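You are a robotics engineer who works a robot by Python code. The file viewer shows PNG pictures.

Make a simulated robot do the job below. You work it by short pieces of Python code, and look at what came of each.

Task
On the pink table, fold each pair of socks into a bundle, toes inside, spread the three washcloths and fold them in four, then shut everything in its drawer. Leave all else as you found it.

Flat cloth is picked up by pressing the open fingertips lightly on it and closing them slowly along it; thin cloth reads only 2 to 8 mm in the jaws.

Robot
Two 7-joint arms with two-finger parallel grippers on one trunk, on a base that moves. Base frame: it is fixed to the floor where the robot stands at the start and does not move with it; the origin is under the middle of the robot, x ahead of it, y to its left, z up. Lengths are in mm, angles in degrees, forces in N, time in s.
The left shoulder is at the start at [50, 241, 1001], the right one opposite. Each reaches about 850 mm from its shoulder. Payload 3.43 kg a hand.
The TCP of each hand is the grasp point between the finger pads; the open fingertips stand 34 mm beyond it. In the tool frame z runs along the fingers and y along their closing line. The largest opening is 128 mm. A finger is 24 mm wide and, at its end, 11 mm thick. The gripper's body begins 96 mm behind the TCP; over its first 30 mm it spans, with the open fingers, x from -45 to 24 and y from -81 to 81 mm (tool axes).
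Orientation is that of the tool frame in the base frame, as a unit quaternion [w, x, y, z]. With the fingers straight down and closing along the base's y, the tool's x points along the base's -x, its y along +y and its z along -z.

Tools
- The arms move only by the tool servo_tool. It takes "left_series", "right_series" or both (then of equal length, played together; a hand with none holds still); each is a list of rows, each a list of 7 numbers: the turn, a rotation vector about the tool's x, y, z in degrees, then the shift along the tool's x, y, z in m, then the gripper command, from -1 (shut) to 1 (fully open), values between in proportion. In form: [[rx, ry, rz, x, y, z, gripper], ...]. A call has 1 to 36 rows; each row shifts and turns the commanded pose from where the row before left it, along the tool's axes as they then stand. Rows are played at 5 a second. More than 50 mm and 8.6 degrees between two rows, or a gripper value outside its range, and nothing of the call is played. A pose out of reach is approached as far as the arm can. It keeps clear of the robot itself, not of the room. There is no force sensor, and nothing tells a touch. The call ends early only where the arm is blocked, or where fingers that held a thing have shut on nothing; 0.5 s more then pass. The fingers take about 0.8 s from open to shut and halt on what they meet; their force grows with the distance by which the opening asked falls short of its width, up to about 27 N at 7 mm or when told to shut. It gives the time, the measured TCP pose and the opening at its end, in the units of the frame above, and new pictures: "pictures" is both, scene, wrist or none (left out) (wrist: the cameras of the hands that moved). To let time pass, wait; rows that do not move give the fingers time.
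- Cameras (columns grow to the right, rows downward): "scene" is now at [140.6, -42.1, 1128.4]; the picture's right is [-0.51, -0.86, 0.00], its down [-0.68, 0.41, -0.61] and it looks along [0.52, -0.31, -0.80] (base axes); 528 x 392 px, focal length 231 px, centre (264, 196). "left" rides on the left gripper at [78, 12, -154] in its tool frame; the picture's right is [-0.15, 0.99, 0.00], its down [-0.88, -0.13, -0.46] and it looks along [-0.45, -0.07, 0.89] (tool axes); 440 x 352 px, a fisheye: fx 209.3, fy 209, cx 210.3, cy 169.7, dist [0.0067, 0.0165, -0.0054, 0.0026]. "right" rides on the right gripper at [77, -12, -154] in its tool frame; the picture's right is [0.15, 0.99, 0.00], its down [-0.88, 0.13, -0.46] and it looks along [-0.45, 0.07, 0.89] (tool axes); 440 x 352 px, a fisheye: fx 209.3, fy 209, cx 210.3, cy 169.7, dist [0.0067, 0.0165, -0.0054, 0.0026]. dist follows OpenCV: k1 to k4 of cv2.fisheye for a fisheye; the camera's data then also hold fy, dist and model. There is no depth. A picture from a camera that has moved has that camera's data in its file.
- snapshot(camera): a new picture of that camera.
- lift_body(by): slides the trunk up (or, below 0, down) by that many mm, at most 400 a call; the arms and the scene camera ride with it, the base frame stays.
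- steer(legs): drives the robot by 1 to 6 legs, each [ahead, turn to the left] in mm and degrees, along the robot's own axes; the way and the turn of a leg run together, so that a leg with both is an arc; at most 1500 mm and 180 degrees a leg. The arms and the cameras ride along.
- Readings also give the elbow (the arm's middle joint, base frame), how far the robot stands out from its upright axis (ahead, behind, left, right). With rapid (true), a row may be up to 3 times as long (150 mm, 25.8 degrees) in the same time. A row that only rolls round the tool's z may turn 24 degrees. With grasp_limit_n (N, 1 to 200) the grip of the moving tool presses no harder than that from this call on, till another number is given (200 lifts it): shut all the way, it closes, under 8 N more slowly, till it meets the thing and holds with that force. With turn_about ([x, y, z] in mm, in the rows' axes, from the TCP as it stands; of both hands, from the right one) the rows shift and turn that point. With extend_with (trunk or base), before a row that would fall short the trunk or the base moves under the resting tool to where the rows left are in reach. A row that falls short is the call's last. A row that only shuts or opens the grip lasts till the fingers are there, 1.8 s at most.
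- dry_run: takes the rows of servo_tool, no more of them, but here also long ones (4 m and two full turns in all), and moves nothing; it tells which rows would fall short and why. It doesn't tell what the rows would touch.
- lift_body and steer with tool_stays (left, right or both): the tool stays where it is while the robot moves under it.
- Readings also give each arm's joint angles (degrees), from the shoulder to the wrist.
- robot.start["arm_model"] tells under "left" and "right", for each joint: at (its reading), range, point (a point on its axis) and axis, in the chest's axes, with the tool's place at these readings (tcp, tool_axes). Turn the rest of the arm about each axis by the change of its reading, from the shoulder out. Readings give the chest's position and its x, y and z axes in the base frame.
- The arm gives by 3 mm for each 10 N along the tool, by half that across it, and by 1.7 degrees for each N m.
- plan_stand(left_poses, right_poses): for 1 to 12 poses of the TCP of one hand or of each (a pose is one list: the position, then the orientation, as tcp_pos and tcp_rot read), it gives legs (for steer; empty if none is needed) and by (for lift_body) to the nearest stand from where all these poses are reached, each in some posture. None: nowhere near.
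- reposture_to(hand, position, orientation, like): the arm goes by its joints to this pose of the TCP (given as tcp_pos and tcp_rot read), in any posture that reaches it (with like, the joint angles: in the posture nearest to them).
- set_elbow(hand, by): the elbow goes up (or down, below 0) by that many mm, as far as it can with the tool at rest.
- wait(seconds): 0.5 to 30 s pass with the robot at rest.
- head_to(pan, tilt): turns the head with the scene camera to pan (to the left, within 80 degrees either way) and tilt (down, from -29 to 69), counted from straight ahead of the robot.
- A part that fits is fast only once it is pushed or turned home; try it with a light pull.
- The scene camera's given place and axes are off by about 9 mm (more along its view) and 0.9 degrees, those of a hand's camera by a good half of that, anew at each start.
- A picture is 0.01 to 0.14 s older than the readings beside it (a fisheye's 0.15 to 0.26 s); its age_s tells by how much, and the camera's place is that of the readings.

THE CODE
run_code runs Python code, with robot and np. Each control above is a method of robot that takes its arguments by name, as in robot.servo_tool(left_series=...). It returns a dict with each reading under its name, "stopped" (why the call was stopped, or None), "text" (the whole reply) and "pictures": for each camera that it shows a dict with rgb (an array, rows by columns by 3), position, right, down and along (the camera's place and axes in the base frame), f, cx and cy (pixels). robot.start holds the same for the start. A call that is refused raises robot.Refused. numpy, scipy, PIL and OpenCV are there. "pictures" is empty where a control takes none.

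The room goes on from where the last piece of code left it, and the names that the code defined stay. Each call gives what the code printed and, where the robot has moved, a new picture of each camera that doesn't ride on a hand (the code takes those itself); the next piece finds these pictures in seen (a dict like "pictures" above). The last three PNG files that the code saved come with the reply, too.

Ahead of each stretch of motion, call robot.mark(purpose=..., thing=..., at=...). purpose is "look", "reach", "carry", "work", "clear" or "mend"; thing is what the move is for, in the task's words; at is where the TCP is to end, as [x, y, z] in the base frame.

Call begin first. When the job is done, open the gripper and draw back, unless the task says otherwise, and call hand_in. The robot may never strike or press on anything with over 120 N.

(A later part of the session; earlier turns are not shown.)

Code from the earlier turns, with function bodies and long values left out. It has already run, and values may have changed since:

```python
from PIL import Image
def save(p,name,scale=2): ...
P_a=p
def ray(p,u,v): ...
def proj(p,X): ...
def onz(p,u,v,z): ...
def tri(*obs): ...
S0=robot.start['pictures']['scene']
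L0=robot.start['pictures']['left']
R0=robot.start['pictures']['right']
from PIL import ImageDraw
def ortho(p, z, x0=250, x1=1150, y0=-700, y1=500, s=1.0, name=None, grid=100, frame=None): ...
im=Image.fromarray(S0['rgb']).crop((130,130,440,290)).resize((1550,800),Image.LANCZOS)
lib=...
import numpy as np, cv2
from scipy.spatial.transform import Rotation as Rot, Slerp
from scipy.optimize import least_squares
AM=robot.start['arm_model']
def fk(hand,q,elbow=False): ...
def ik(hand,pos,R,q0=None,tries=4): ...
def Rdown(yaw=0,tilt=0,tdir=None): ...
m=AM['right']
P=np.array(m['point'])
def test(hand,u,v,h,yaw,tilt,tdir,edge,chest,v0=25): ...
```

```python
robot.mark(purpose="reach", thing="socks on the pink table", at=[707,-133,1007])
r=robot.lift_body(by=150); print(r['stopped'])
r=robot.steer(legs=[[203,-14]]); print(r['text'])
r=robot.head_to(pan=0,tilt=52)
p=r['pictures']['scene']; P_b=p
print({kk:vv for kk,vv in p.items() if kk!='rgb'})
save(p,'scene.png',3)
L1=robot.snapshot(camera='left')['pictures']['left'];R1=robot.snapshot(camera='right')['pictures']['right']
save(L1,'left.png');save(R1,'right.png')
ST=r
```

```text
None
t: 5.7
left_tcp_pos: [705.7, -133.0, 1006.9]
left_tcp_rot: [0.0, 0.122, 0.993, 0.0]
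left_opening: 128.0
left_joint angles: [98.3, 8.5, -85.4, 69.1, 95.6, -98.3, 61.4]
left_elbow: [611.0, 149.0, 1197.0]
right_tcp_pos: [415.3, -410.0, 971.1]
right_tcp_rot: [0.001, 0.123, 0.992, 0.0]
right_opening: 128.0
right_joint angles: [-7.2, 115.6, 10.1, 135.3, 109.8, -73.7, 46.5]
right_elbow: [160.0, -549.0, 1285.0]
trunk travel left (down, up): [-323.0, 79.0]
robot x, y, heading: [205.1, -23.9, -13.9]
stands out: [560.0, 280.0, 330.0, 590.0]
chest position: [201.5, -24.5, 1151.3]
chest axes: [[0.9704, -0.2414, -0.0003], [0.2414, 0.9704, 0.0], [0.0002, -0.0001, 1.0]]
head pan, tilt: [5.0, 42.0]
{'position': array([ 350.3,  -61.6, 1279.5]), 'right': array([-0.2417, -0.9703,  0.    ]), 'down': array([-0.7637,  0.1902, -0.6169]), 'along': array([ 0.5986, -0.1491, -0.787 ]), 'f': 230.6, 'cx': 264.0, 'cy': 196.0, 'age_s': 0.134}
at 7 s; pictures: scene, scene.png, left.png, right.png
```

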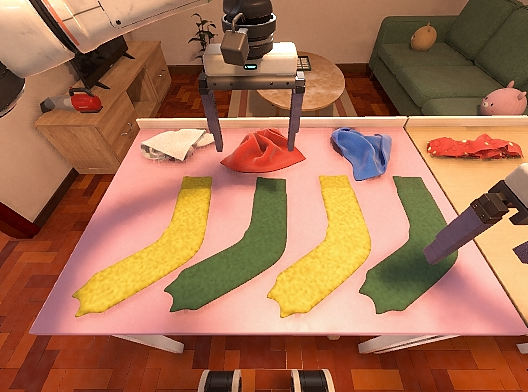

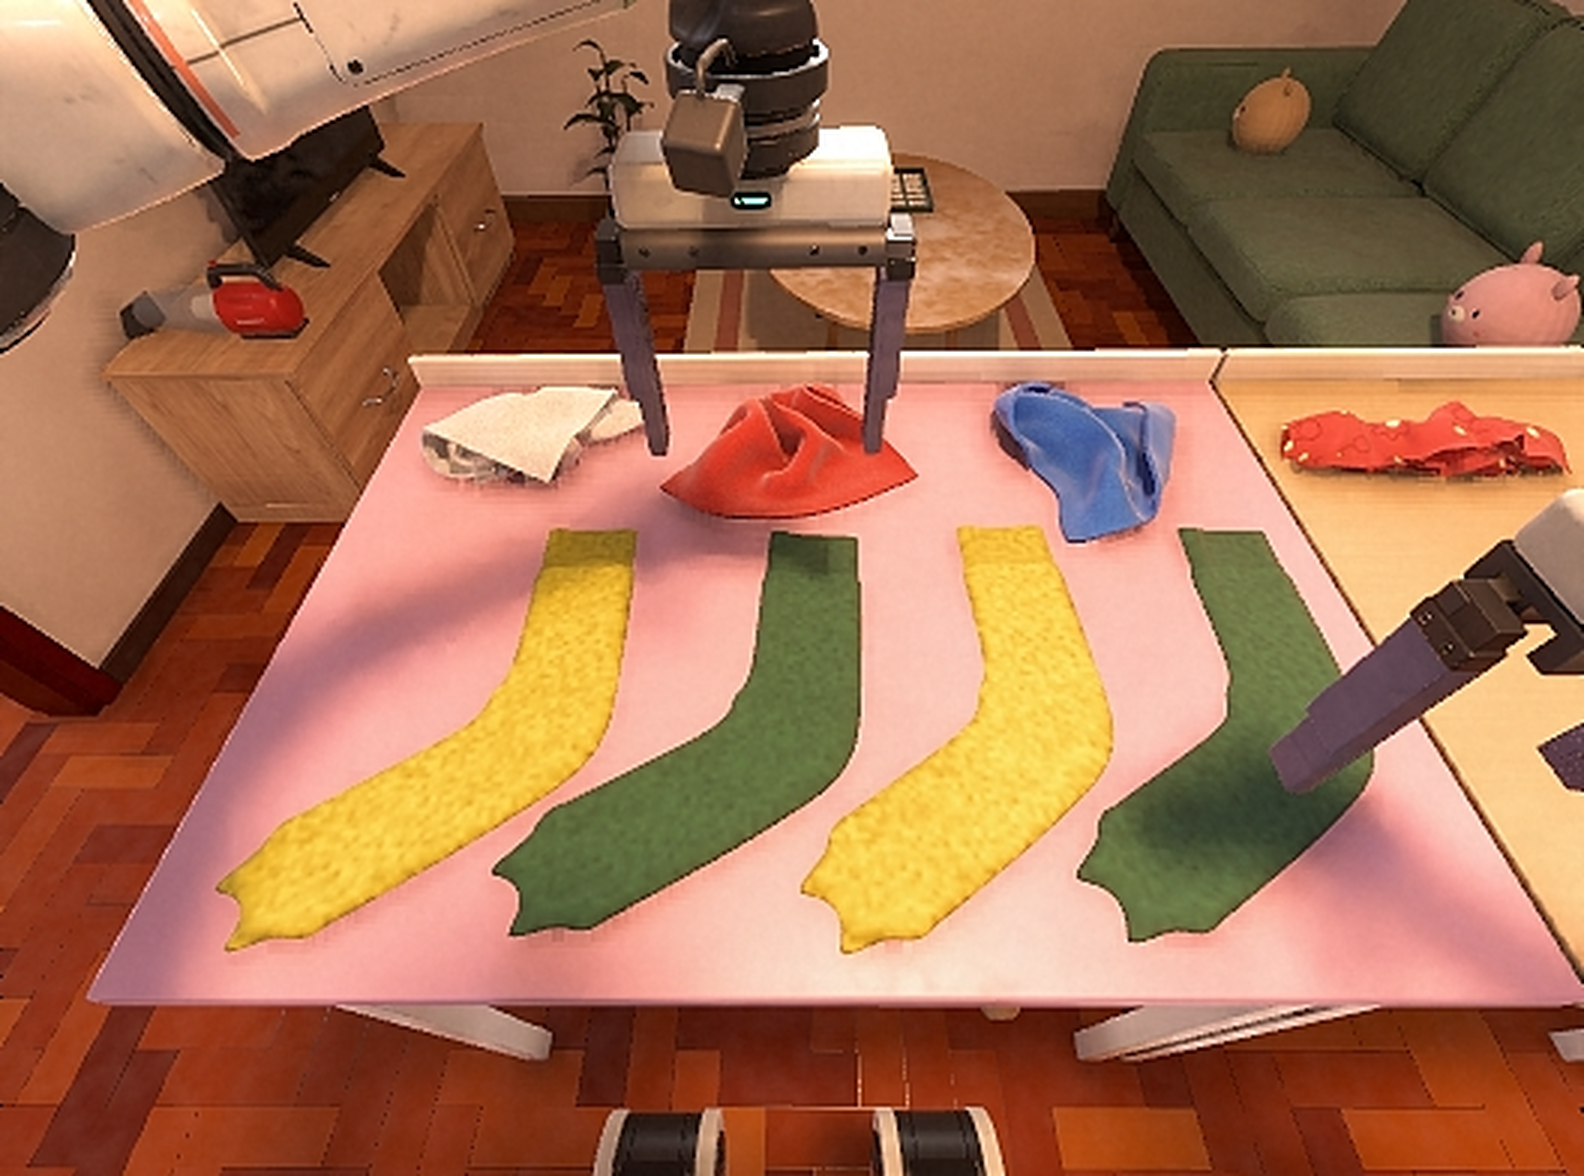

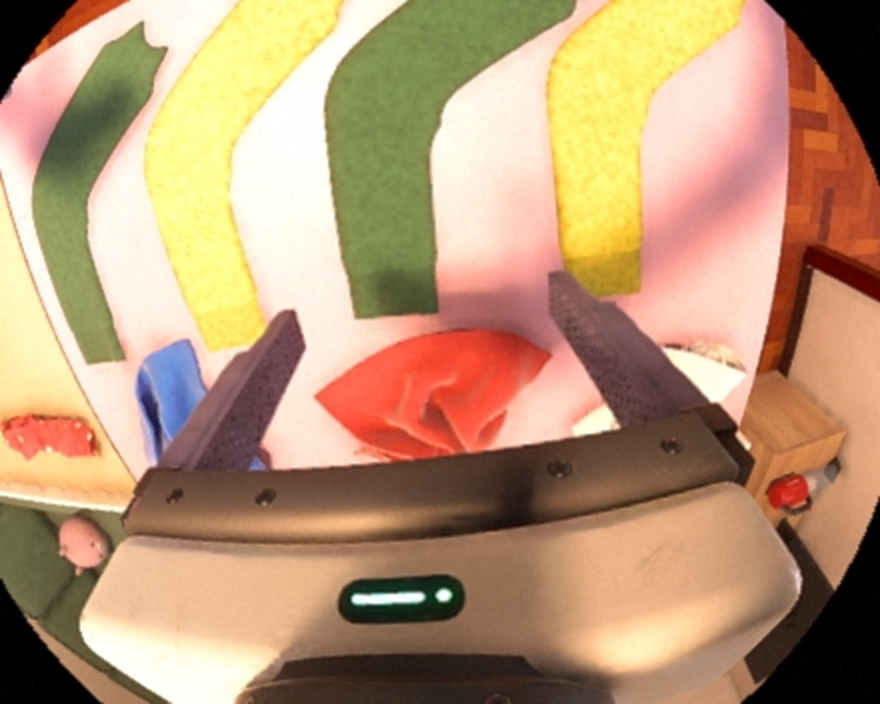

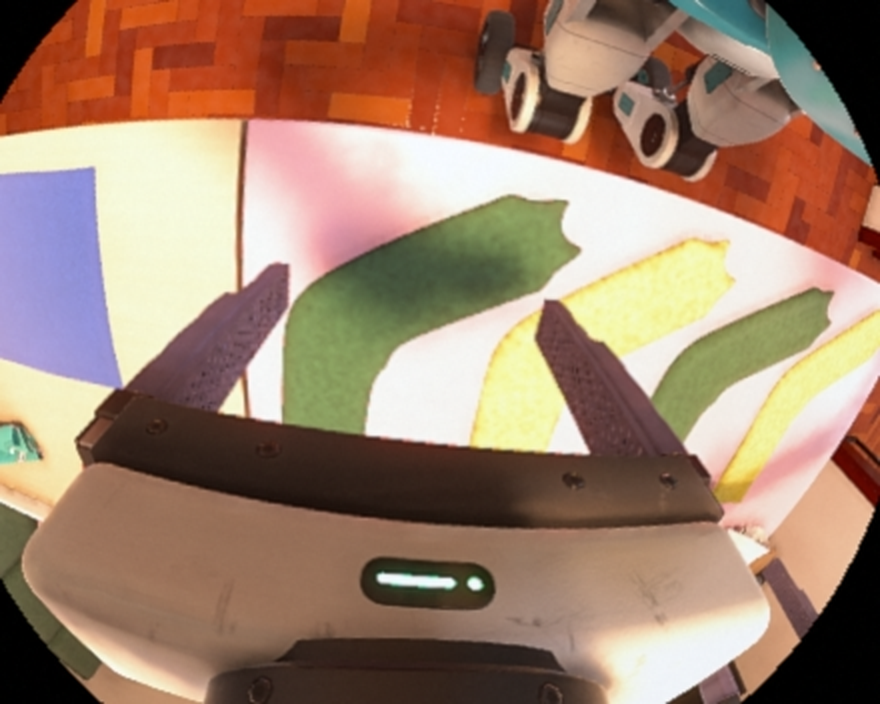

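```python
obs={
'P_b':(P_b,3,'scene',1,dict(FL=(88,998),y1A=(217,889),y1B=(228,949),g1A=(492,872),g1B=(510,936),y2A=(801,890),y2B=(846,953),g2A=(1077,877),g2B=(1130,941),y1L=(551,529),y1R=(636,529),g1L=(771,531),g1R=(857,537),y2L=(958,527),y2R=(1043,525),g2L=(1180,529),g2R=(1262,532),rL=(661,488),rR=(917,476))),
'L1':(L1,2,'left',1,dict(g2B=(143,20),g2A=(167,47),g2R=(87,363),g2L=(125,360),y2R=(208,351),g1R=(355,318),g1L=(438,313),y1L=(640,293),rR=(315,397),rL=(551,355))),
'R1':(R1,2,'right',1,dict(FR=(247,120),g2B=(568,201),g2A=(581,250),y2B=(729,241),y2A=(736,281),g1B=(833,292),g1A=(830,323))),
'L0':(L0,2,'left',0,dict(FL=(837,254),y1B=(775,270),y1A=(779,321),g1B=(547,237),y2B=(175,194),y2A=(217,258))),
'R0':(R0,3,'right',0,dict(FL=(1285,783),FR=(95,400))),
'P_a':(P_a,3,'scene',0,dict(FL=(396,595),y1A=(498,553),y1B=(497,588),g1B=(720,633),y2A=(995,669),y2B=(1033,725),g2A=(1309,734),g2B=(1370,802),g1L=(1009,429),g1R=(1093,448),y2L=(1202,456),y2R=(1296,472),g2L=(1468,497),rR=(1163,419))),
'S0':(S0,2,'scene',0,dict(g1B=(193,406),y2A=(400,341),y2B=(433,362),g2A=(574,298),g2B=(609,319),g1L=(352,181),g1R=(412,178),y2L=(477,160),y2R=(527,155),g2L=(610,142),g2R=(654,137),rR=(445,145),FR=(849,288))),
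}
def corr(p,c):
    q=dict(p); M=np.array([p['right'],p['down'],p['along']]).T
    q['position']=np.array(p['position'])+M@c[:3]
    M2=M@Rot.from_rotvec(np.radians(c[3:6])).as_matrix()
    q['right'],q['down'],q['along']=M2.T
    return q
names=sorted({k for o in obs.values() for k in o[4]})
x0=[]
for n in names:
    for o in obs.values():
        if n in o[4]:
            x0+=list(onz(o[0],o[4][n][0]/o[1],o[4][n][1]/o[1],790)[:2]);break
cams=['scene','left','right']
def res(x):
    C={c:x[6*i:6*i+6] for i,c in enumerate(cams)}; z=x[18]; b=x[19:22]; Pn=x[22:].reshape(-1,2); out=[]
    for p,s,c,st,pts in obs.values():
        q=corr(p,C[c])
        for n,(u,v) in pts.items():
            X=np.r_[Pn[names.index(n)],z+(0 if n in('FL','FR') else 2)]
            if st==0: X=Rot.from_euler('z',b[2],degrees=True).apply(X)+np.r_[b[:2],0]
            out+=list((proj(q,X)-np.array([u/s-.5,v/s-.5]))/0.6)
    for c in cams:
        k=1 if c=='scene' else .6
        out+=list(C[c]/(k*np.array([4,4,7,.55,.55,.55])))
    out+=list(b/np.array([2,2,.15]))
    return np.array(out)
sol=least_squares(res,np.r_[np.zeros(18),790,0,0,0,x0],loss='soft_l1')
x=sol.x; CAL={c:x[6*i:6*i+6] for i,c in enumerate(cams)}
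print({c:v.round(2) for c,v in CAL.items()},x[18:22].round(2),np.sqrt(np.mean(sol.fun**2)))
cov=np.linalg.inv(sol.jac.T@sol.jac); print('sd z',cov[18,18]**.5)
PT={n:x[22:].reshape(-1,2)[i] for i,n in enumerate(names)}
d=PT['FL']-PT['FR']; print(PT['FL'],PT['FR'],np.linalg.norm(d),np.degrees(np.arctan2(d[1],d[0]))-90)
```

```text
{'scene': array([ 2.21,  2.4 ,  7.08, -0.11, -0.25,  0.59]), 'left': array([ 0.82, -0.34, -2.03,  0.24, -0.22,  0.24]), 'right': array([ 0.17,  1.55, -5.12,  0.01,  0.04,  0.21])} [ 7.9425e+02  2.4500e+00 -1.2000e+00  7.0000e-02] 0.6476107256100725
sd z 3.3622376271764303
[518.84627069 337.85962656] [ 295.21660408 -536.25285944] 902.2654077232593 -14.350531443115187
at 7 s; pictures: none, as the robot has not moved
```

```python
lib2=r'''
class TF: pass
T=TF(); T.o=np.r_[(PT['FL']+PT['FR'])/2,794.]; T.ang=-14.3
def TR(): return Rot.from_euler('z',T.ang,degrees=True).as_matrix()
def t2b(P): return np.asarray(P,float)@TR().T+T.o
def b2t(P): return (np.asarray(P,float)-T.o)@TR()
def snap(c):
    return corr(robot.snapshot(camera=c)['pictures'][c],CAL[c])
def top(p,name=None,h=0,u0=-50,u1=680,v0=-480,v1=480,s=1.4,grid=50):
    return ortho(p,h,u0,u1,v0,v1,s,name,grid,frame=t2b)
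def pix2t(p,u,v,s=1,h=0):
    return b2t(onz(p,u/s-.5,v/s-.5,T.o[2]+h)).round(1)
'''
open('lib2.py','w').write(lib2); exec(lib2)
top(corr(P_b,CAL['scene']),'a.png',h=2);top(corr(L1,CAL['left']),'b.png',h=2)
for n in names: print(n,b2t(np.r_[PT[n],794]).round())
print(b2t(ST['chest position']))
```

```text
FL [  0. 451.   0.]
FR [  -0. -451.    0.]
g1A [ 74. 226.   0.]
g1B [ 36. 203.   0.]
g1L [379.  45.   0.]
g1R [370. -35.   0.]
g2A [  70. -162.    0.]
g2B [  31. -185.    0.]
g2L [ 379. -335.    0.]
g2R [ 374. -407.    0.]
rL [439. 156.   0.]
rR [454. -99.   0.]
y1A [ 63. 404.   0.]
y1B [ 27. 379.   0.]
y1L [383. 253.   0.]
y1R [383. 173.   0.]
y2A [62. 20.  0.]
y2B [25. -7.  0.]
y2L [ 386. -130.    0.]
y2R [ 383. -207.    0.]
[-217.32248192   21.690234    357.3       ]
at 7 s; pictures: a.png, b.png
```

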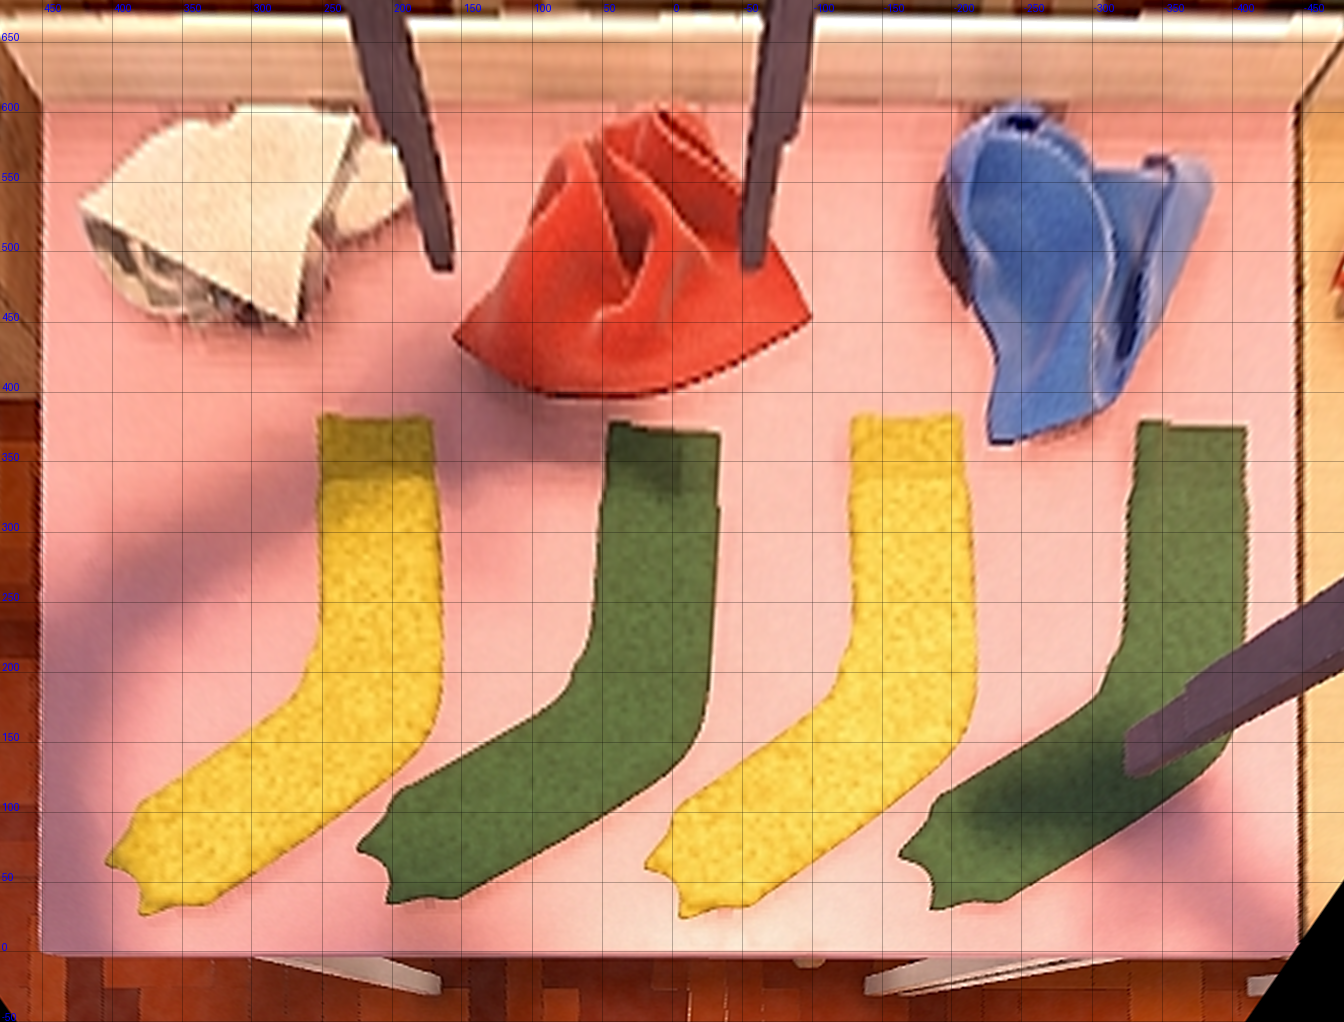

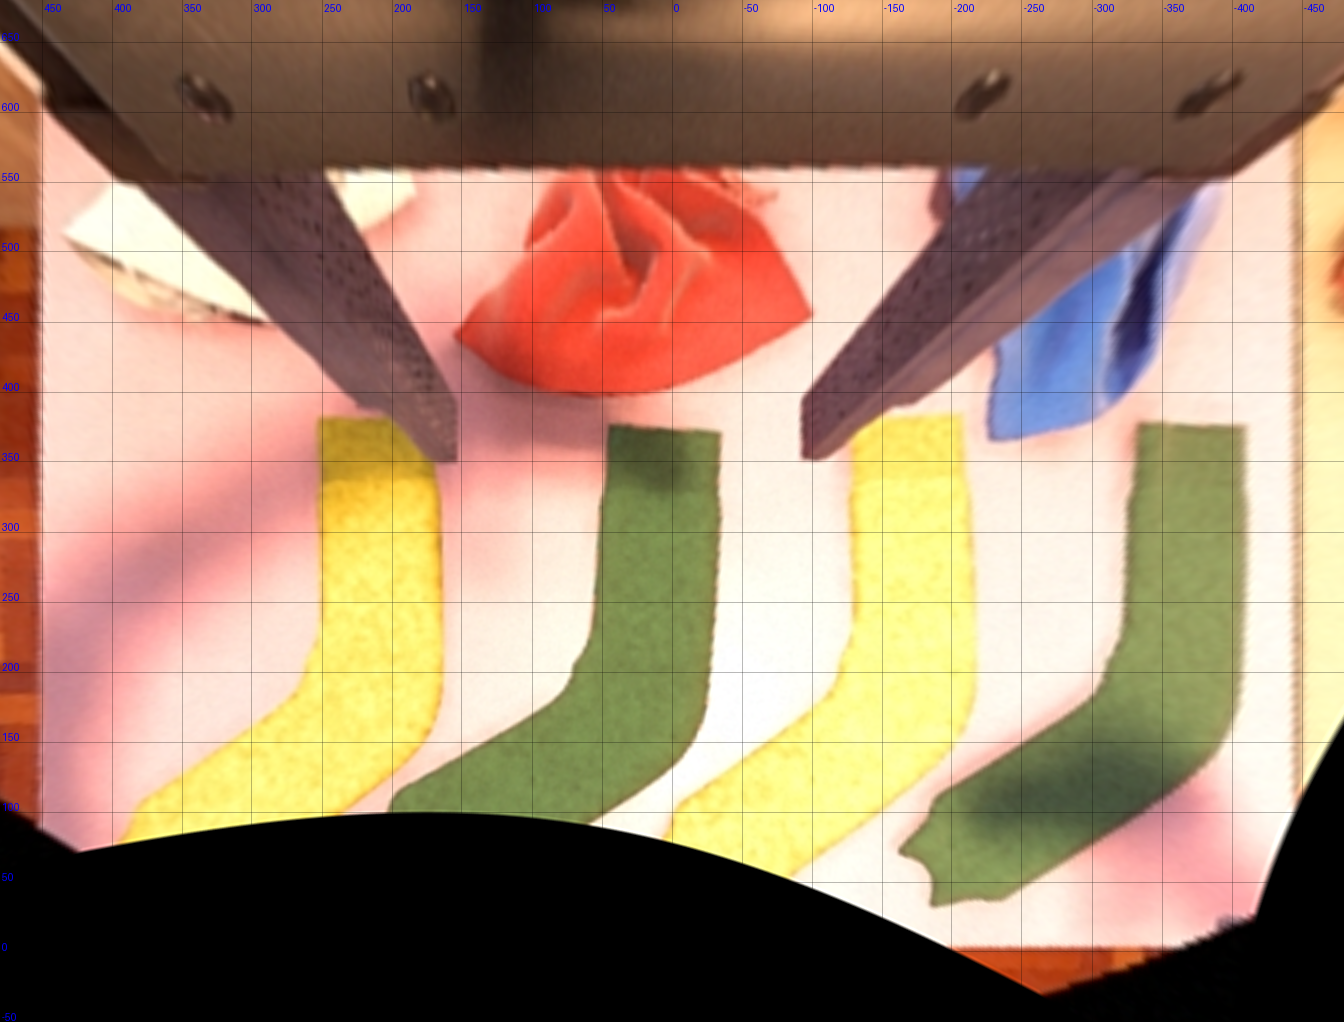

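```python
lib3=r'''
from scipy.interpolate import PchipInterpolator
CMD={}   # hand -> [tcp pos (base), R (base), opening]
def q2R(q): return Rot.from_quat([q[1],q[2],q[3],q[0]]).as_matrix()
def sync(r,hands=('left','right'),keepopen=False):
    for h in hands:
        o=CMD[h][2] if (keepopen and h in CMD) else r[h+'_opening']
        CMD[h]=[np.array(r[h+'_tcp_pos'],float),q2R(r[h+'_tcp_rot']),o]
def cur(h):
    p,R,o=CMD[h]; return K(b2t(p+34*R[:,2]),TR().T@R,o)
class K:
    """key pose in table axes: fingertip centre, orientation, opening"""
    def __init__(s,p,R=None,o=None): s.p=np.array(p,float); s.R=R; s.o=o
    def tcp(s): R=TR()@s.R; return t2b(s.p)-34*R[:,2],R
def fill(h,keys,start=None):
    out=[start or cur(h)]
    for k in keys: out.append(K(k.p,out[-1].R if k.R is None else k.R,out[-1].o if k.o is None else k.o))
    return out
def plan(left=None,right=None,v=40,w=7.5,n=None,smooth=True,start=None):
    ks={h:fill(h,k,None if start is None else start[h]) for h,k in (('left',left),('right',right)) if k}
    m=len(next(iter(ks.values())))-1
    assert all(len(k)-1==m for k in ks.values())
    vs=np.broadcast_to(v,m).astype(float)
    N=[]
    for i in range(m):
        a=1
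        for k in ks.values():
            d=max(np.linalg.norm(k[i+1].p-k[i].p),np.linalg.norm(k[i+1].tcp()[0]-k[i].tcp()[0]))
            a=max(a,d/vs[i],np.degrees(Rot.from_matrix(k[i].R.T@k[i+1].R).magnitude())/w)
        N.append(max(int(np.ceil(a-1e-6)),0 if n is None else np.broadcast_to(n,m)[i]))
    for it in range(30):
        t=np.r_[0,np.cumsum(N)]; tt=np.arange(t[-1]+1); seq={}; bad=set()
        for h,k in ks.items():
            P=np.array([x.p for x in k])
            Pi=PchipInterpolator(t,P)(tt) if (smooth and m>1) else np.stack([np.interp(tt,t,P[:,j]) for j in range(3)],1)
            Ri=Slerp(t,Rot.from_matrix([x.R for x in k]))(tt).as_matrix()
            oi=np.interp(tt,t,[x.o for x in k])
            seq[h]=[K(a,b,c) for a,b,c in zip(Pi,Ri,oi)]
            for j in range(len(tt)-1):
                if np.linalg.norm(seq[h][j+1].tcp()[0]-seq[h][j].tcp()[0])>49: bad.add(int(np.searchsorted(t,j,side='right')-1))
        if not bad: break
        for b in bad: N[b]+=1
    return seq
def rows_of(s):
    out=[]
    for a,b in zip(s[:-1],s[1:]):
        pa,Ra=a.tcp(); pb,Rb=b.tcp()
        out.append([float(x) for x in np.r_[np.degrees(Rot.from_matrix(Ra.T@Rb).as_rotvec()),Ra.T@(pb-pa)/1000,np.clip(b.o/64-1,-1,1)]])
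    return out
def dry(seq):
    rows={h+'_series':rows_of(s) for h,s in seq.items()}
    n=len(next(iter(rows.values())))
    if n>36:
        idx=np.unique(np.linspace(0,n,37).round().astype(int))
        rows={h+'_series':rows_of([s[i] for i in idx]) for h,s in seq.items()}
    r=robot.dry_run(**rows); print('dry',n,'rows:',r['text']); return r
def meas(r,h):
    R=q2R(r[h+'_tcp_rot']); return b2t(np.array(r[h+'_tcp_pos'])+34*R[:,2])
def run(seq,quiet=False,**kw):
    global ST
    n=len(next(iter(seq.values())))-1
    for i in range(0,n,36):
        j=min(n,i+36)
        r=robot.servo_tool(**{h+'_series':rows_of(s[i:j+1]) for h,s in seq.items()},**kw); ST=r
        for h,s in seq.items(): CMD[h]=[*s[j].tcp(),s[j].o]
        if r['stopped']:
            print('STOPPED',r['stopped']); print(r['text']); sync(r,list(seq),keepopen=True); return r
    if not quiet:
        for h in seq:
            m=meas(r,h); c=cur(h)
            print(h,'t',r['t'],'tip',m.round(1),'err',(m-c.p).round(1),'rot err %.1f'%np.degrees(Rot.from_matrix(q2R(r[h+'_tcp_rot']).T@CMD[h][1]).magnitude()),'open',r[h+'_opening'],'q',np.round(r[h+'_joint angles']).astype(int).tolist())
    return r
def go(left=None,right=None,v=40,w=7.5,n=None,smooth=True,quiet=False,**kw):
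    return run(plan(left,right,v,w,n,smooth),quiet=quiet,**kw)
def mark(purpose,thing,p): robot.mark(purpose=purpose,thing=thing,at=[float(round(x)) for x in t2b(np.array(p,float)+[0,0,34])])
def ikt(h,p,R,q0=None):
    ch=np.array(ST['chest position']); A=np.array(ST['chest axes']).T
    P,Rb=K(p,R).tcp(); e,q=ik(h,A.T@(P-ch),A.T@Rb,q0 if q0 is not None else ST[h+'_joint angles']); return round(float(e),1),q.round().astype(int).tolist()
D=Rdown
'''
open('lib3.py','w').write(lib3); exec(lib3)
sync(ST)
print(cur('left').p,cur('right').p)
toe=np.array([70,-32.]); cuff=np.array([344,-169.])
seq=plan(left=[K([*toe,60],D(34),44)],right=[K([*cuff,60],D(90),44)])
dry(seq)
for a in [('left',[70,-32,0],D(34)),('left',[70,-32,0],D(34,10,-90)),('left',[70,352,0],D(34)),('right',[344,-169,0],D(90)),('right',[344,214,0],D(90,25)),('right',[344,214,0],D(90,20,60)),('right',[344,170,130],D(90,25)),('left',[70,-32,150],D(34))]:
    print(a[0],a[1],ikt(*a))
```

```text
[298.17624421  41.01672768 179.1       ] [  85.16338698 -299.14527949  143.20006805]
dry 12 rows: right hand would fall short: row 11, 12 (row 11: joint 1, 2 at its end (1 is at the shoulder); short by 27.0 mm and 7.0 degrees; another posture of the arm reaches the last pose; with extend_with the robot looks for a place from which the rows are in reach)
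left [70, -32, 0] (0.0, [75, 3, -94, 108, 74, -90, 139])
left [70, -32, 0] (0.0, [69, 12, -90, 116, 67, -85, 137])
left [70, 352, 0] (0.0, [81, 85, -101, 135, 75, -76, 86])
right [344, -169, 0] (0.0, [68, 27, -68, 71, 67, -94, -51])
right [344, 214, 0] (5.0, [77, -20, -90, 22, 101, -64, -53])
right [344, 214, 0] (0.0, [72, -19, -75, 36, 65, -68, -37])
right [344, 170, 130] (0.0, [81, -9, -62, 44, 79, -84, -41])
left [70, -32, 150] (0.0, [101, 3, -87, 110, 101, -90, 140])
at 7 s; pictures: scene
```

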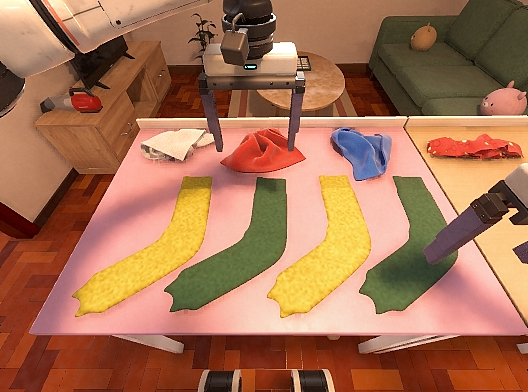

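```python
mark('reach','toe of the yellow sock',[*toe,0])
go(left=[K([*toe,45],D(34),44)])
mark('reach','cuff of the yellow sock',[*cuff,0])
def repost(h,k,like):
    global ST
    p,R=k.tcp(); q=Rot.from_matrix(R).as_quat()
    r=robot.reposture_to(hand=h,position=[float(x) for x in p],orientation=[float(q[3]),*map(float,q[:3])],like=[float(x) for x in like]); ST=r
    sync(r,[h],keepopen=True); print(r['stopped'],meas(r,h).round(1),r[h+'_joint angles']); return r
repost('right',K([335,-175,110],D(90)),[70,28,-66,73,70,-94,-51])
go(right=[K([*cuff,45],D(90),44)],n=4)
L2=snap('left');R2=snap('right');save(L2,'left.png');save(R2,'right.png')
```

```text
left t 8.7 tip [ 70.1 -32.5  44.7] err [ 0.1 -0.5 -0.3] rot err 0.3 open 44.0 q [87, 3, -95, 110, 85, -86, 142]
None [ 335.3 -175.2  110.1] [77.8, 30.2, -65.5, 76.5, 75.1, -104.9, -47.5]
right t 13.4 tip [ 344.2 -169.2   44.2] err [ 0.2 -0.2 -0.8] rot err 0.2 open 44.0 q [72, 28, -68, 73, 71, -98, -50]
at 13 s; pictures: scene, left.png, right.png
```

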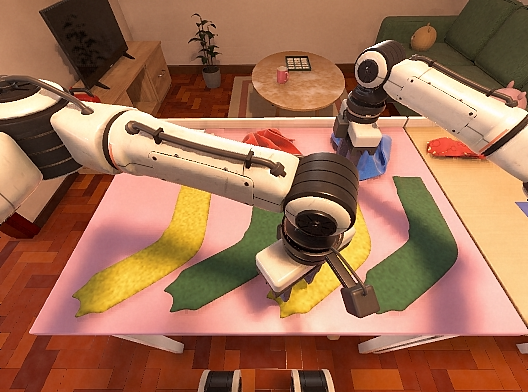

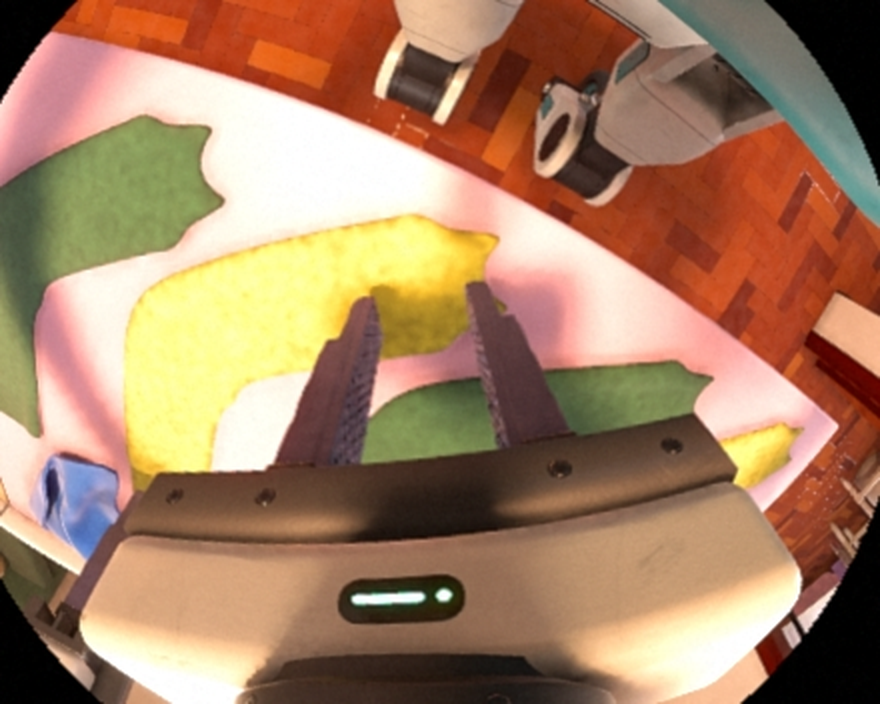

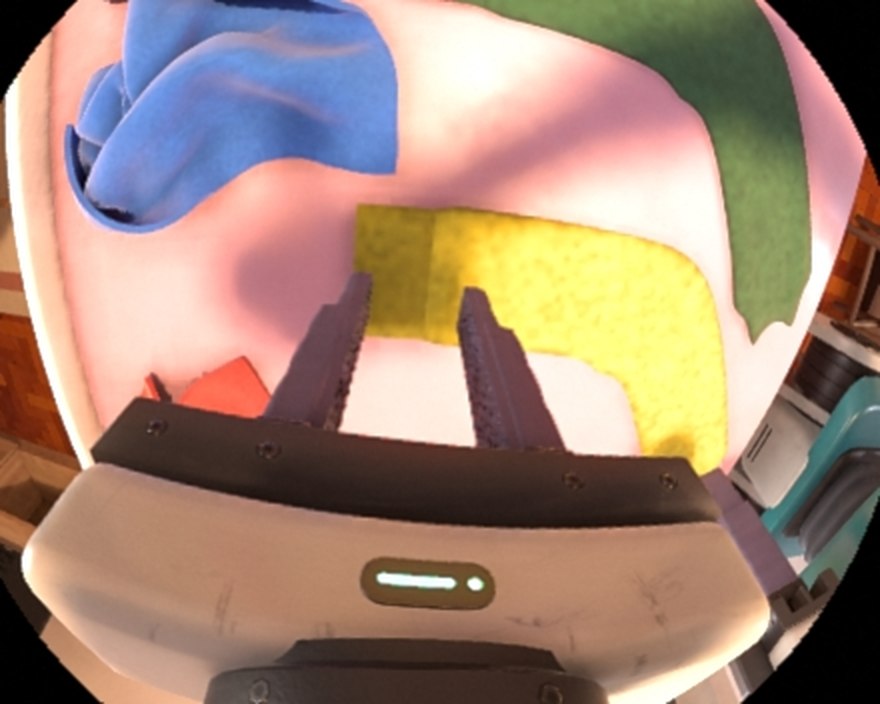

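```python
L2r=robot.snapshot(camera='left')['pictures']['left'];R2r=robot.snapshot(camera='right')['pictures']['right']
obs['L2']=(L2r,2,'left',1,dict(y2B=(499,238),g2B=(210,127),g2A=(226,201),g1B=(714,378),y1B=(803,429),FL=(838,424),g2L=(39,437)))
obs['R2']=(R2r,2,'right',1,dict(y2R=(358,205),rR=(244,356),g2A=(753,343),g2B=(790,325)))
sol=least_squares(res,x,loss='soft_l1'); x=sol.x; CAL={c:x[6*i:6*i+6] for i,c in enumerate(cams)}
print({c:v.round(2) for c,v in CAL.items()},x[18:22].round(2),np.sqrt(np.mean(sol.fun**2)))
cov=np.linalg.inv(sol.jac.T@sol.jac); print('sd z',cov[18,18]**.5)
PT={n:x[22:].reshape(-1,2)[i] for i,n in enumerate(names)}
for n in names: print(n,b2t(np.r_[PT[n],794]).round(),end='; ')
for h,p in (('left',L2r),('right',R2r)):
    P=np.array(ST[h+'_tcp_pos']);R=q2R(ST[h+'_tcp_rot'])
    print(h,[((proj(corr(p,CAL[h]),P+R@np.array([a,b,34]))+.5)*2).round() for a in (12,-12) for b in (-22,22)])
```

```text
{'scene': array([ 0.51,  1.04,  7.47, -0.11, -0.22,  0.53]), 'left': array([ 0.71, -0.74, -2.54,  0.1 , -0.08,  0.22]), 'right': array([ 1.6 ,  4.92, -6.15,  0.06,  0.07,  0.14])} [ 7.9573e+02  1.1700e+00 -1.6800e+00  1.3000e-01] 0.7575938385260648
sd z 2.940374754880412
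FL [  1. 451.   0.]; FR [   2. -449.    0.]; g1A [ 75. 227.   0.]; g1B [ 36. 204.   0.]; g1L [379.  46.   0.]; g1R [371. -33.   0.]; g2A [  71. -160.    0.]; g2B [  33. -183.    0.]; g2L [ 380. -332.    0.]; g2R [ 375. -405.    0.]; rL [439. 156.   0.]; rR [454. -97.   0.]; y1A [ 63. 405.   0.]; y1B [ 28. 380.   0.]; y1L [383. 254.   0.]; y1R [383. 174.   0.]; y2A [63. 21.  0.]; y2B [26. -5.  0.]; y2L [ 387. -128.    0.]; y2R [ 384. -205.    0.]; left [array([373., 293.]), array([463., 280.]), array([382., 337.]), array([468., 325.])]
right [array([377., 271.]), array([466., 283.]), array([372., 315.]), array([457., 327.])]
at 13 s; pictures: none, as the robot has not moved
```

```python
toe=np.array([71,-31.]); cuff=np.array([345,-167.])
go(left=[K([*toe,12]),K([*toe,1])],right=[K([*cuff,12]),K([*cuff,1])],n=[2,2])
L3=snap('left');R3=snap('right');save(L3,'left.png');save(R3,'right.png')
```

```text
left t 14.4 tip [ 71.3 -31.3   8.1] err [ 0.3 -0.3  7.1] rot err 0.4 open 44.0 q [83, 3, -99, 109, 80, -83, 141]
right t 14.4 tip [ 345.8 -166.6    8.4] err [0.8 0.4 7.4] rot err 0.4 open 44.0 q [69, 27, -69, 71, 68, -94, -50]
at 14 s; pictures: scene, left.png, right.png
```

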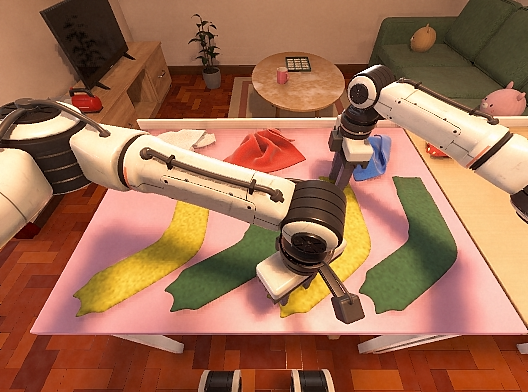

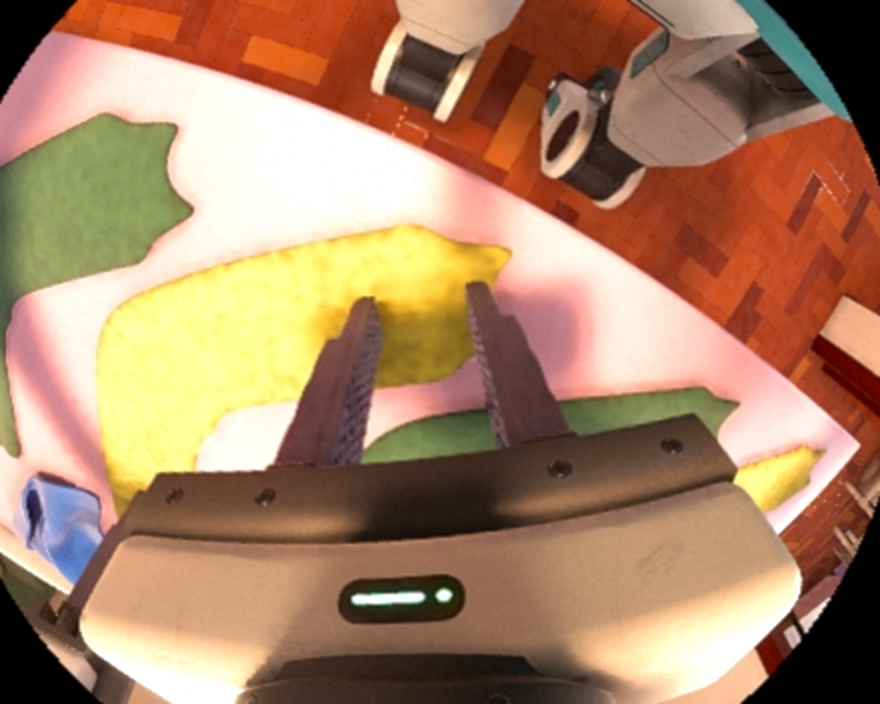

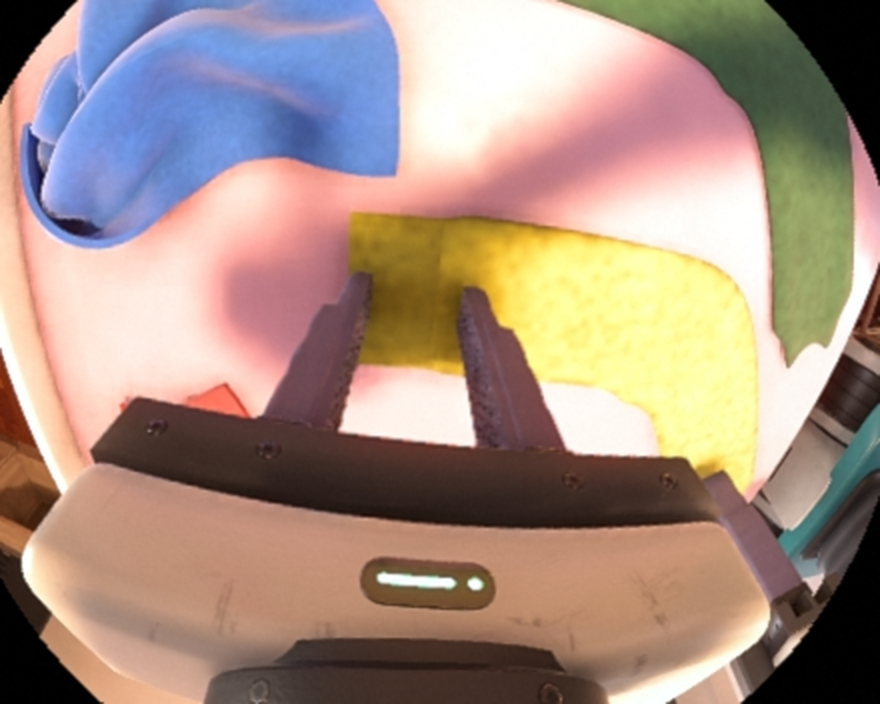

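```python
mark('reach','yellow sock',[*toe,6])
go(left=[K([*toe,6]),K([*toe,6],o=0),K([*toe,6],o=0)],right=[K([*cuff,6]),K([*cuff,6],o=0),K([*cuff,6],o=0)],n=[1,8,2])
L3=snap('left');R3=snap('right');save(L3,'left.png');save(R3,'right.png')
```

```text
left t 23.0 tip [ 72.2 -32.8   8.4] err [ 1.2 -1.8  2.4] rot err 0.7 open 5.6 q [83, 3, -99, 109, 80, -83, 142]
right t 23.0 tip [ 345.4 -166.7    8.7] err [0.4 0.3 2.7] rot err 0.2 open 5.3 q [69, 27, -68, 71, 69, -94, -51]
at 23 s; pictures: scene, left.png, right.png
```

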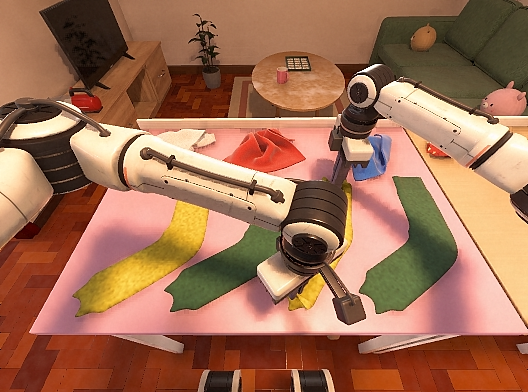

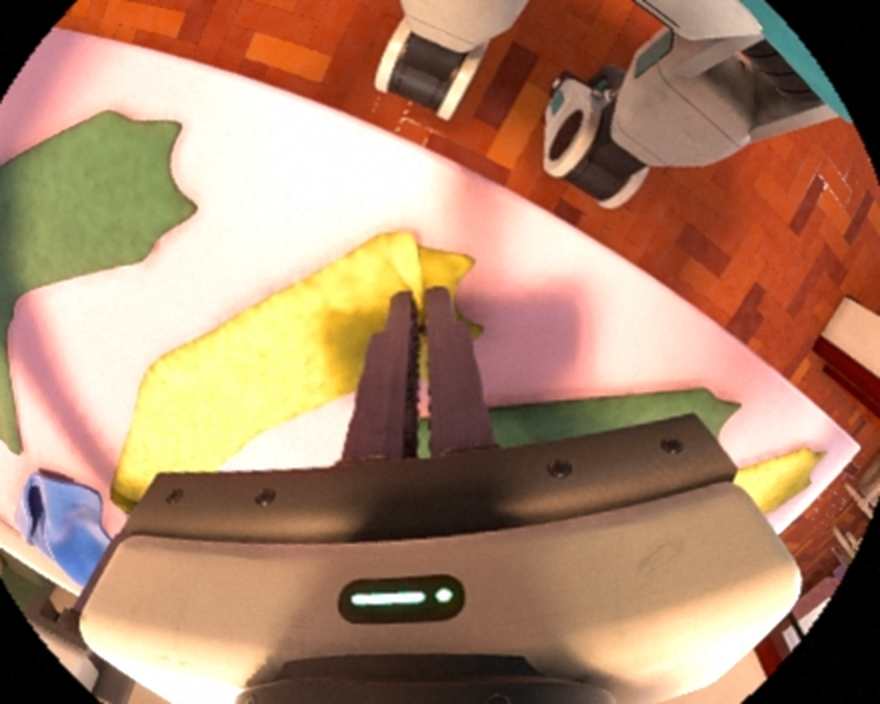

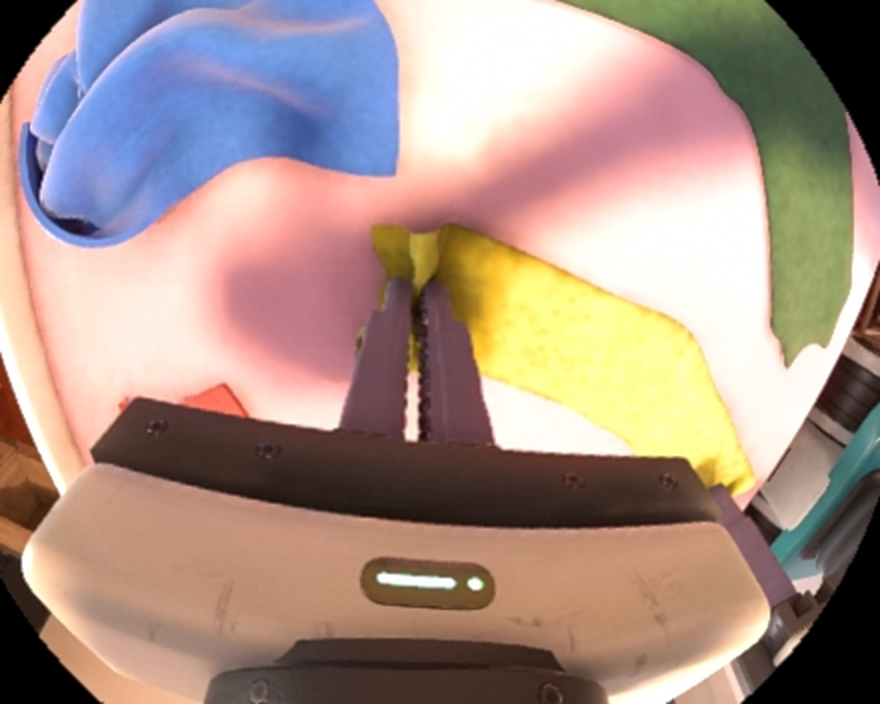

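```python
T.o[2]=799.  # table top, from the touch (sock top at 802)
toe2=np.array([82,336.]); cuff2=np.array([325,214.]); nn=np.array([.44,.898])
seq=plan(left=[K([84,-45,45]),K([75,-30,160]),K([*(toe2-120*nn),160])],
         right=[K([323,-167,45]),K([316,-150,160]),K([*(cuff2-120*nn),160],D(90,15))],v=[25,40,45])
dry(seq)
print(ikt('right',[*cuff2,5],D(90,20)),ikt('right',[345,214,5],D(90,27)),ikt('right',[335,214,5],D(90,24)))
mark('carry','yellow sock onto its mate',[*toe2,6])
run(seq)
L3=snap('left');R3=snap('right');save(L3,'left.png');save(R3,'right.png');save(snap('scene'),'scene.png')
```

```text
dry 15 rows: left hand would fall short: row 15 (row 15: joint 4 at its end (1 is at the shoulder); short by 30.0 mm and 0.0 degrees; the last pose is in reach with the trunk moved by -50.0 mm; with extend_with the robot looks for a place from which the rows are in reach)
(3.6, [79, -20, -90, 28, 96, -68, -45]) (1.1, [78, -20, -88, 21, 102, -64, -55]) (0.7, [78, -20, -88, 24, 98, -66, -50])
left t 26.5 tip [ 34.3 198.3 160. ] err [  5.1 -29.9   0. ] rot err 0.3 open 3.4 q [93, 51, -72, 144, 108, -100, 128]
right t 26.5 tip [272.3 106.6 158.8] err [ 0.1  0.4 -1.2] rot err 0.4 open 3.4 q [87, 4, -72, 73, 87, -92, -22]
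at 27 s; pictures: scene, left.png, right.png, scene.png
```

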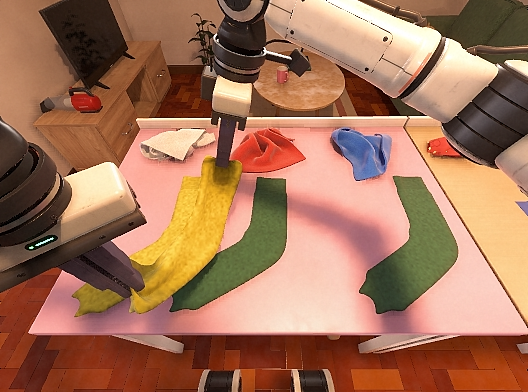

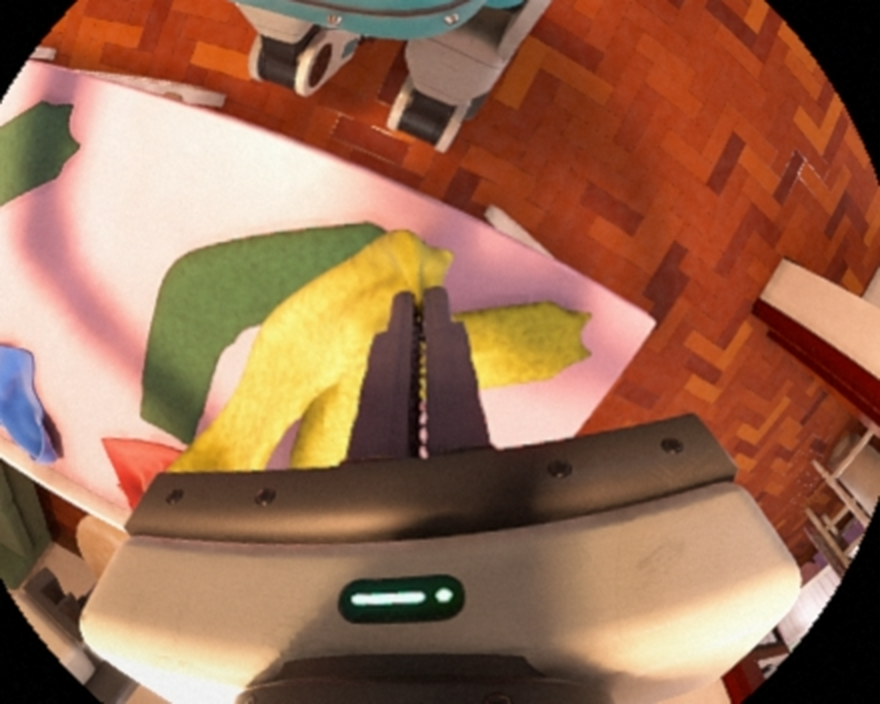

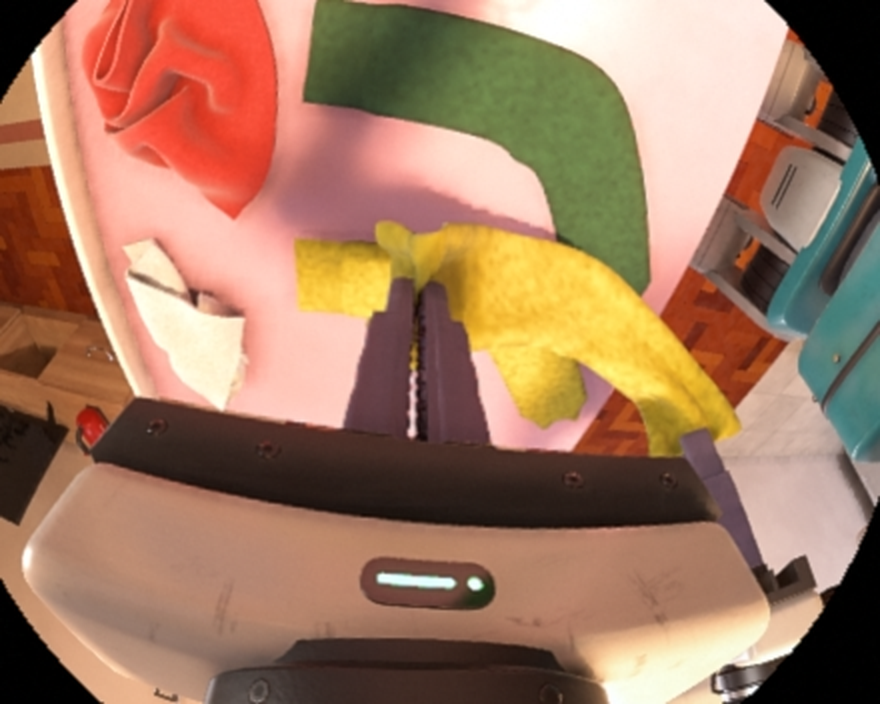

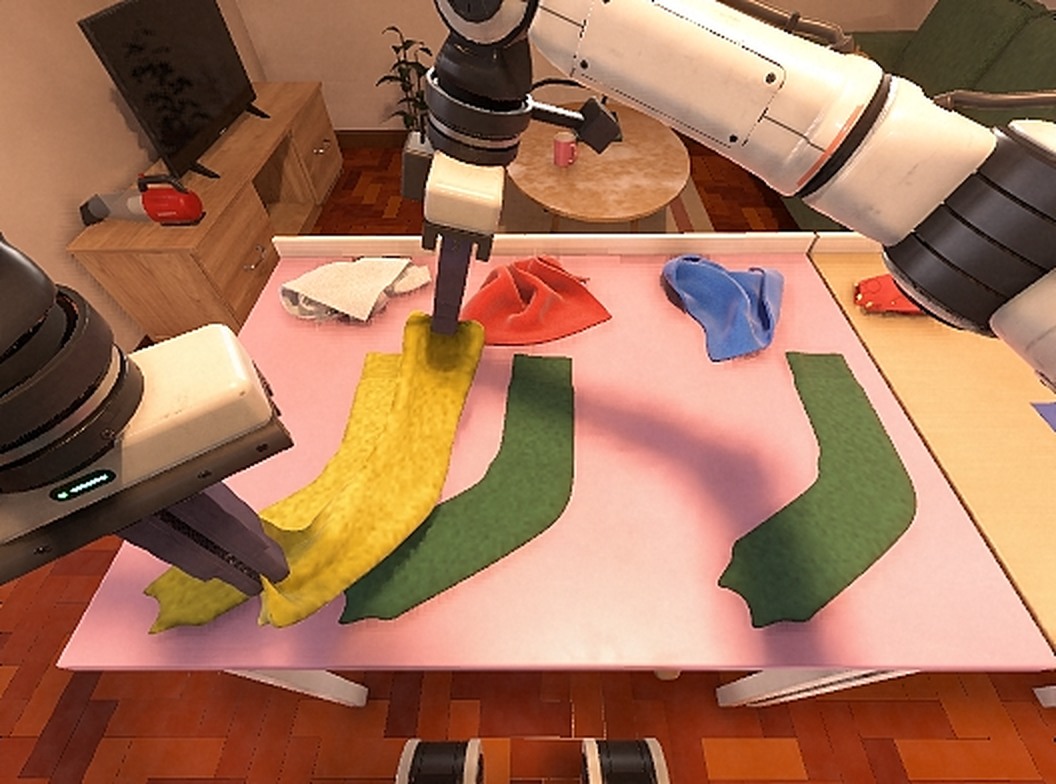

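```python
print(ST['text'][:600])
Sx=snap('scene')
X,e=tri((Sx,440/2,503/2),(R3,607/2,266/2),(L3,280/2,303/2)); print(b2t(X).round(),e)
sync(ST,['left'],keepopen=True)
seq=plan(left=[K([45,245,105],D(34,8,0)),K([68,305,45]),K([*toe2,6],D(34))],
         right=[K([284,130,105]),K([311,185,45],D(90,21)),K([*cuff2,10],D(90,25))],v=[25,22,15])
dry(seq)
```

```text
t: 26.5
left_tcp_pos: [489.3, 84.4, 993.0]
left_tcp_rot: [-0.001, -0.17, 0.985, 0.002]
left_opening: 3.4
left_joint angles: [93.3, 50.8, -71.9, 143.7, 108.4, -100.4, 128.5]
left_elbow: [567.0, 368.0, 1169.0]
left hand out of reach, approached as far as the arm can: row 15 (row 15: joint 4 at its end (1 is at the shoulder); short by 30.0 mm and 0.0 degrees)
right_tcp_pos: [695.1, -71.6, 990.7]
right_tcp_rot: [0.102, -0.611, 0.781, 0.08]
right_opening: 3.4
right_joint angles: [86.7, 4.4, -72.0, 73.4, 87.3, -92.2, -21.7]
right_elbow: [492.0, -350.0, 1139.0]
left joints allow a turn about the tool
[123. 115.  57.] [7.6, 5.8, 7.7]
dry 11 rows: left hand would fall short: row 1, 2, 3, 4, 5 (row 1: joint 4 at its end (1 is at the shoulder); short by 23.0 mm and 3.0 degrees; another posture of the arm reaches the last pose; with extend_with the robot looks for a place from which the rows are in reach)
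at 28 s; pictures: scene
```

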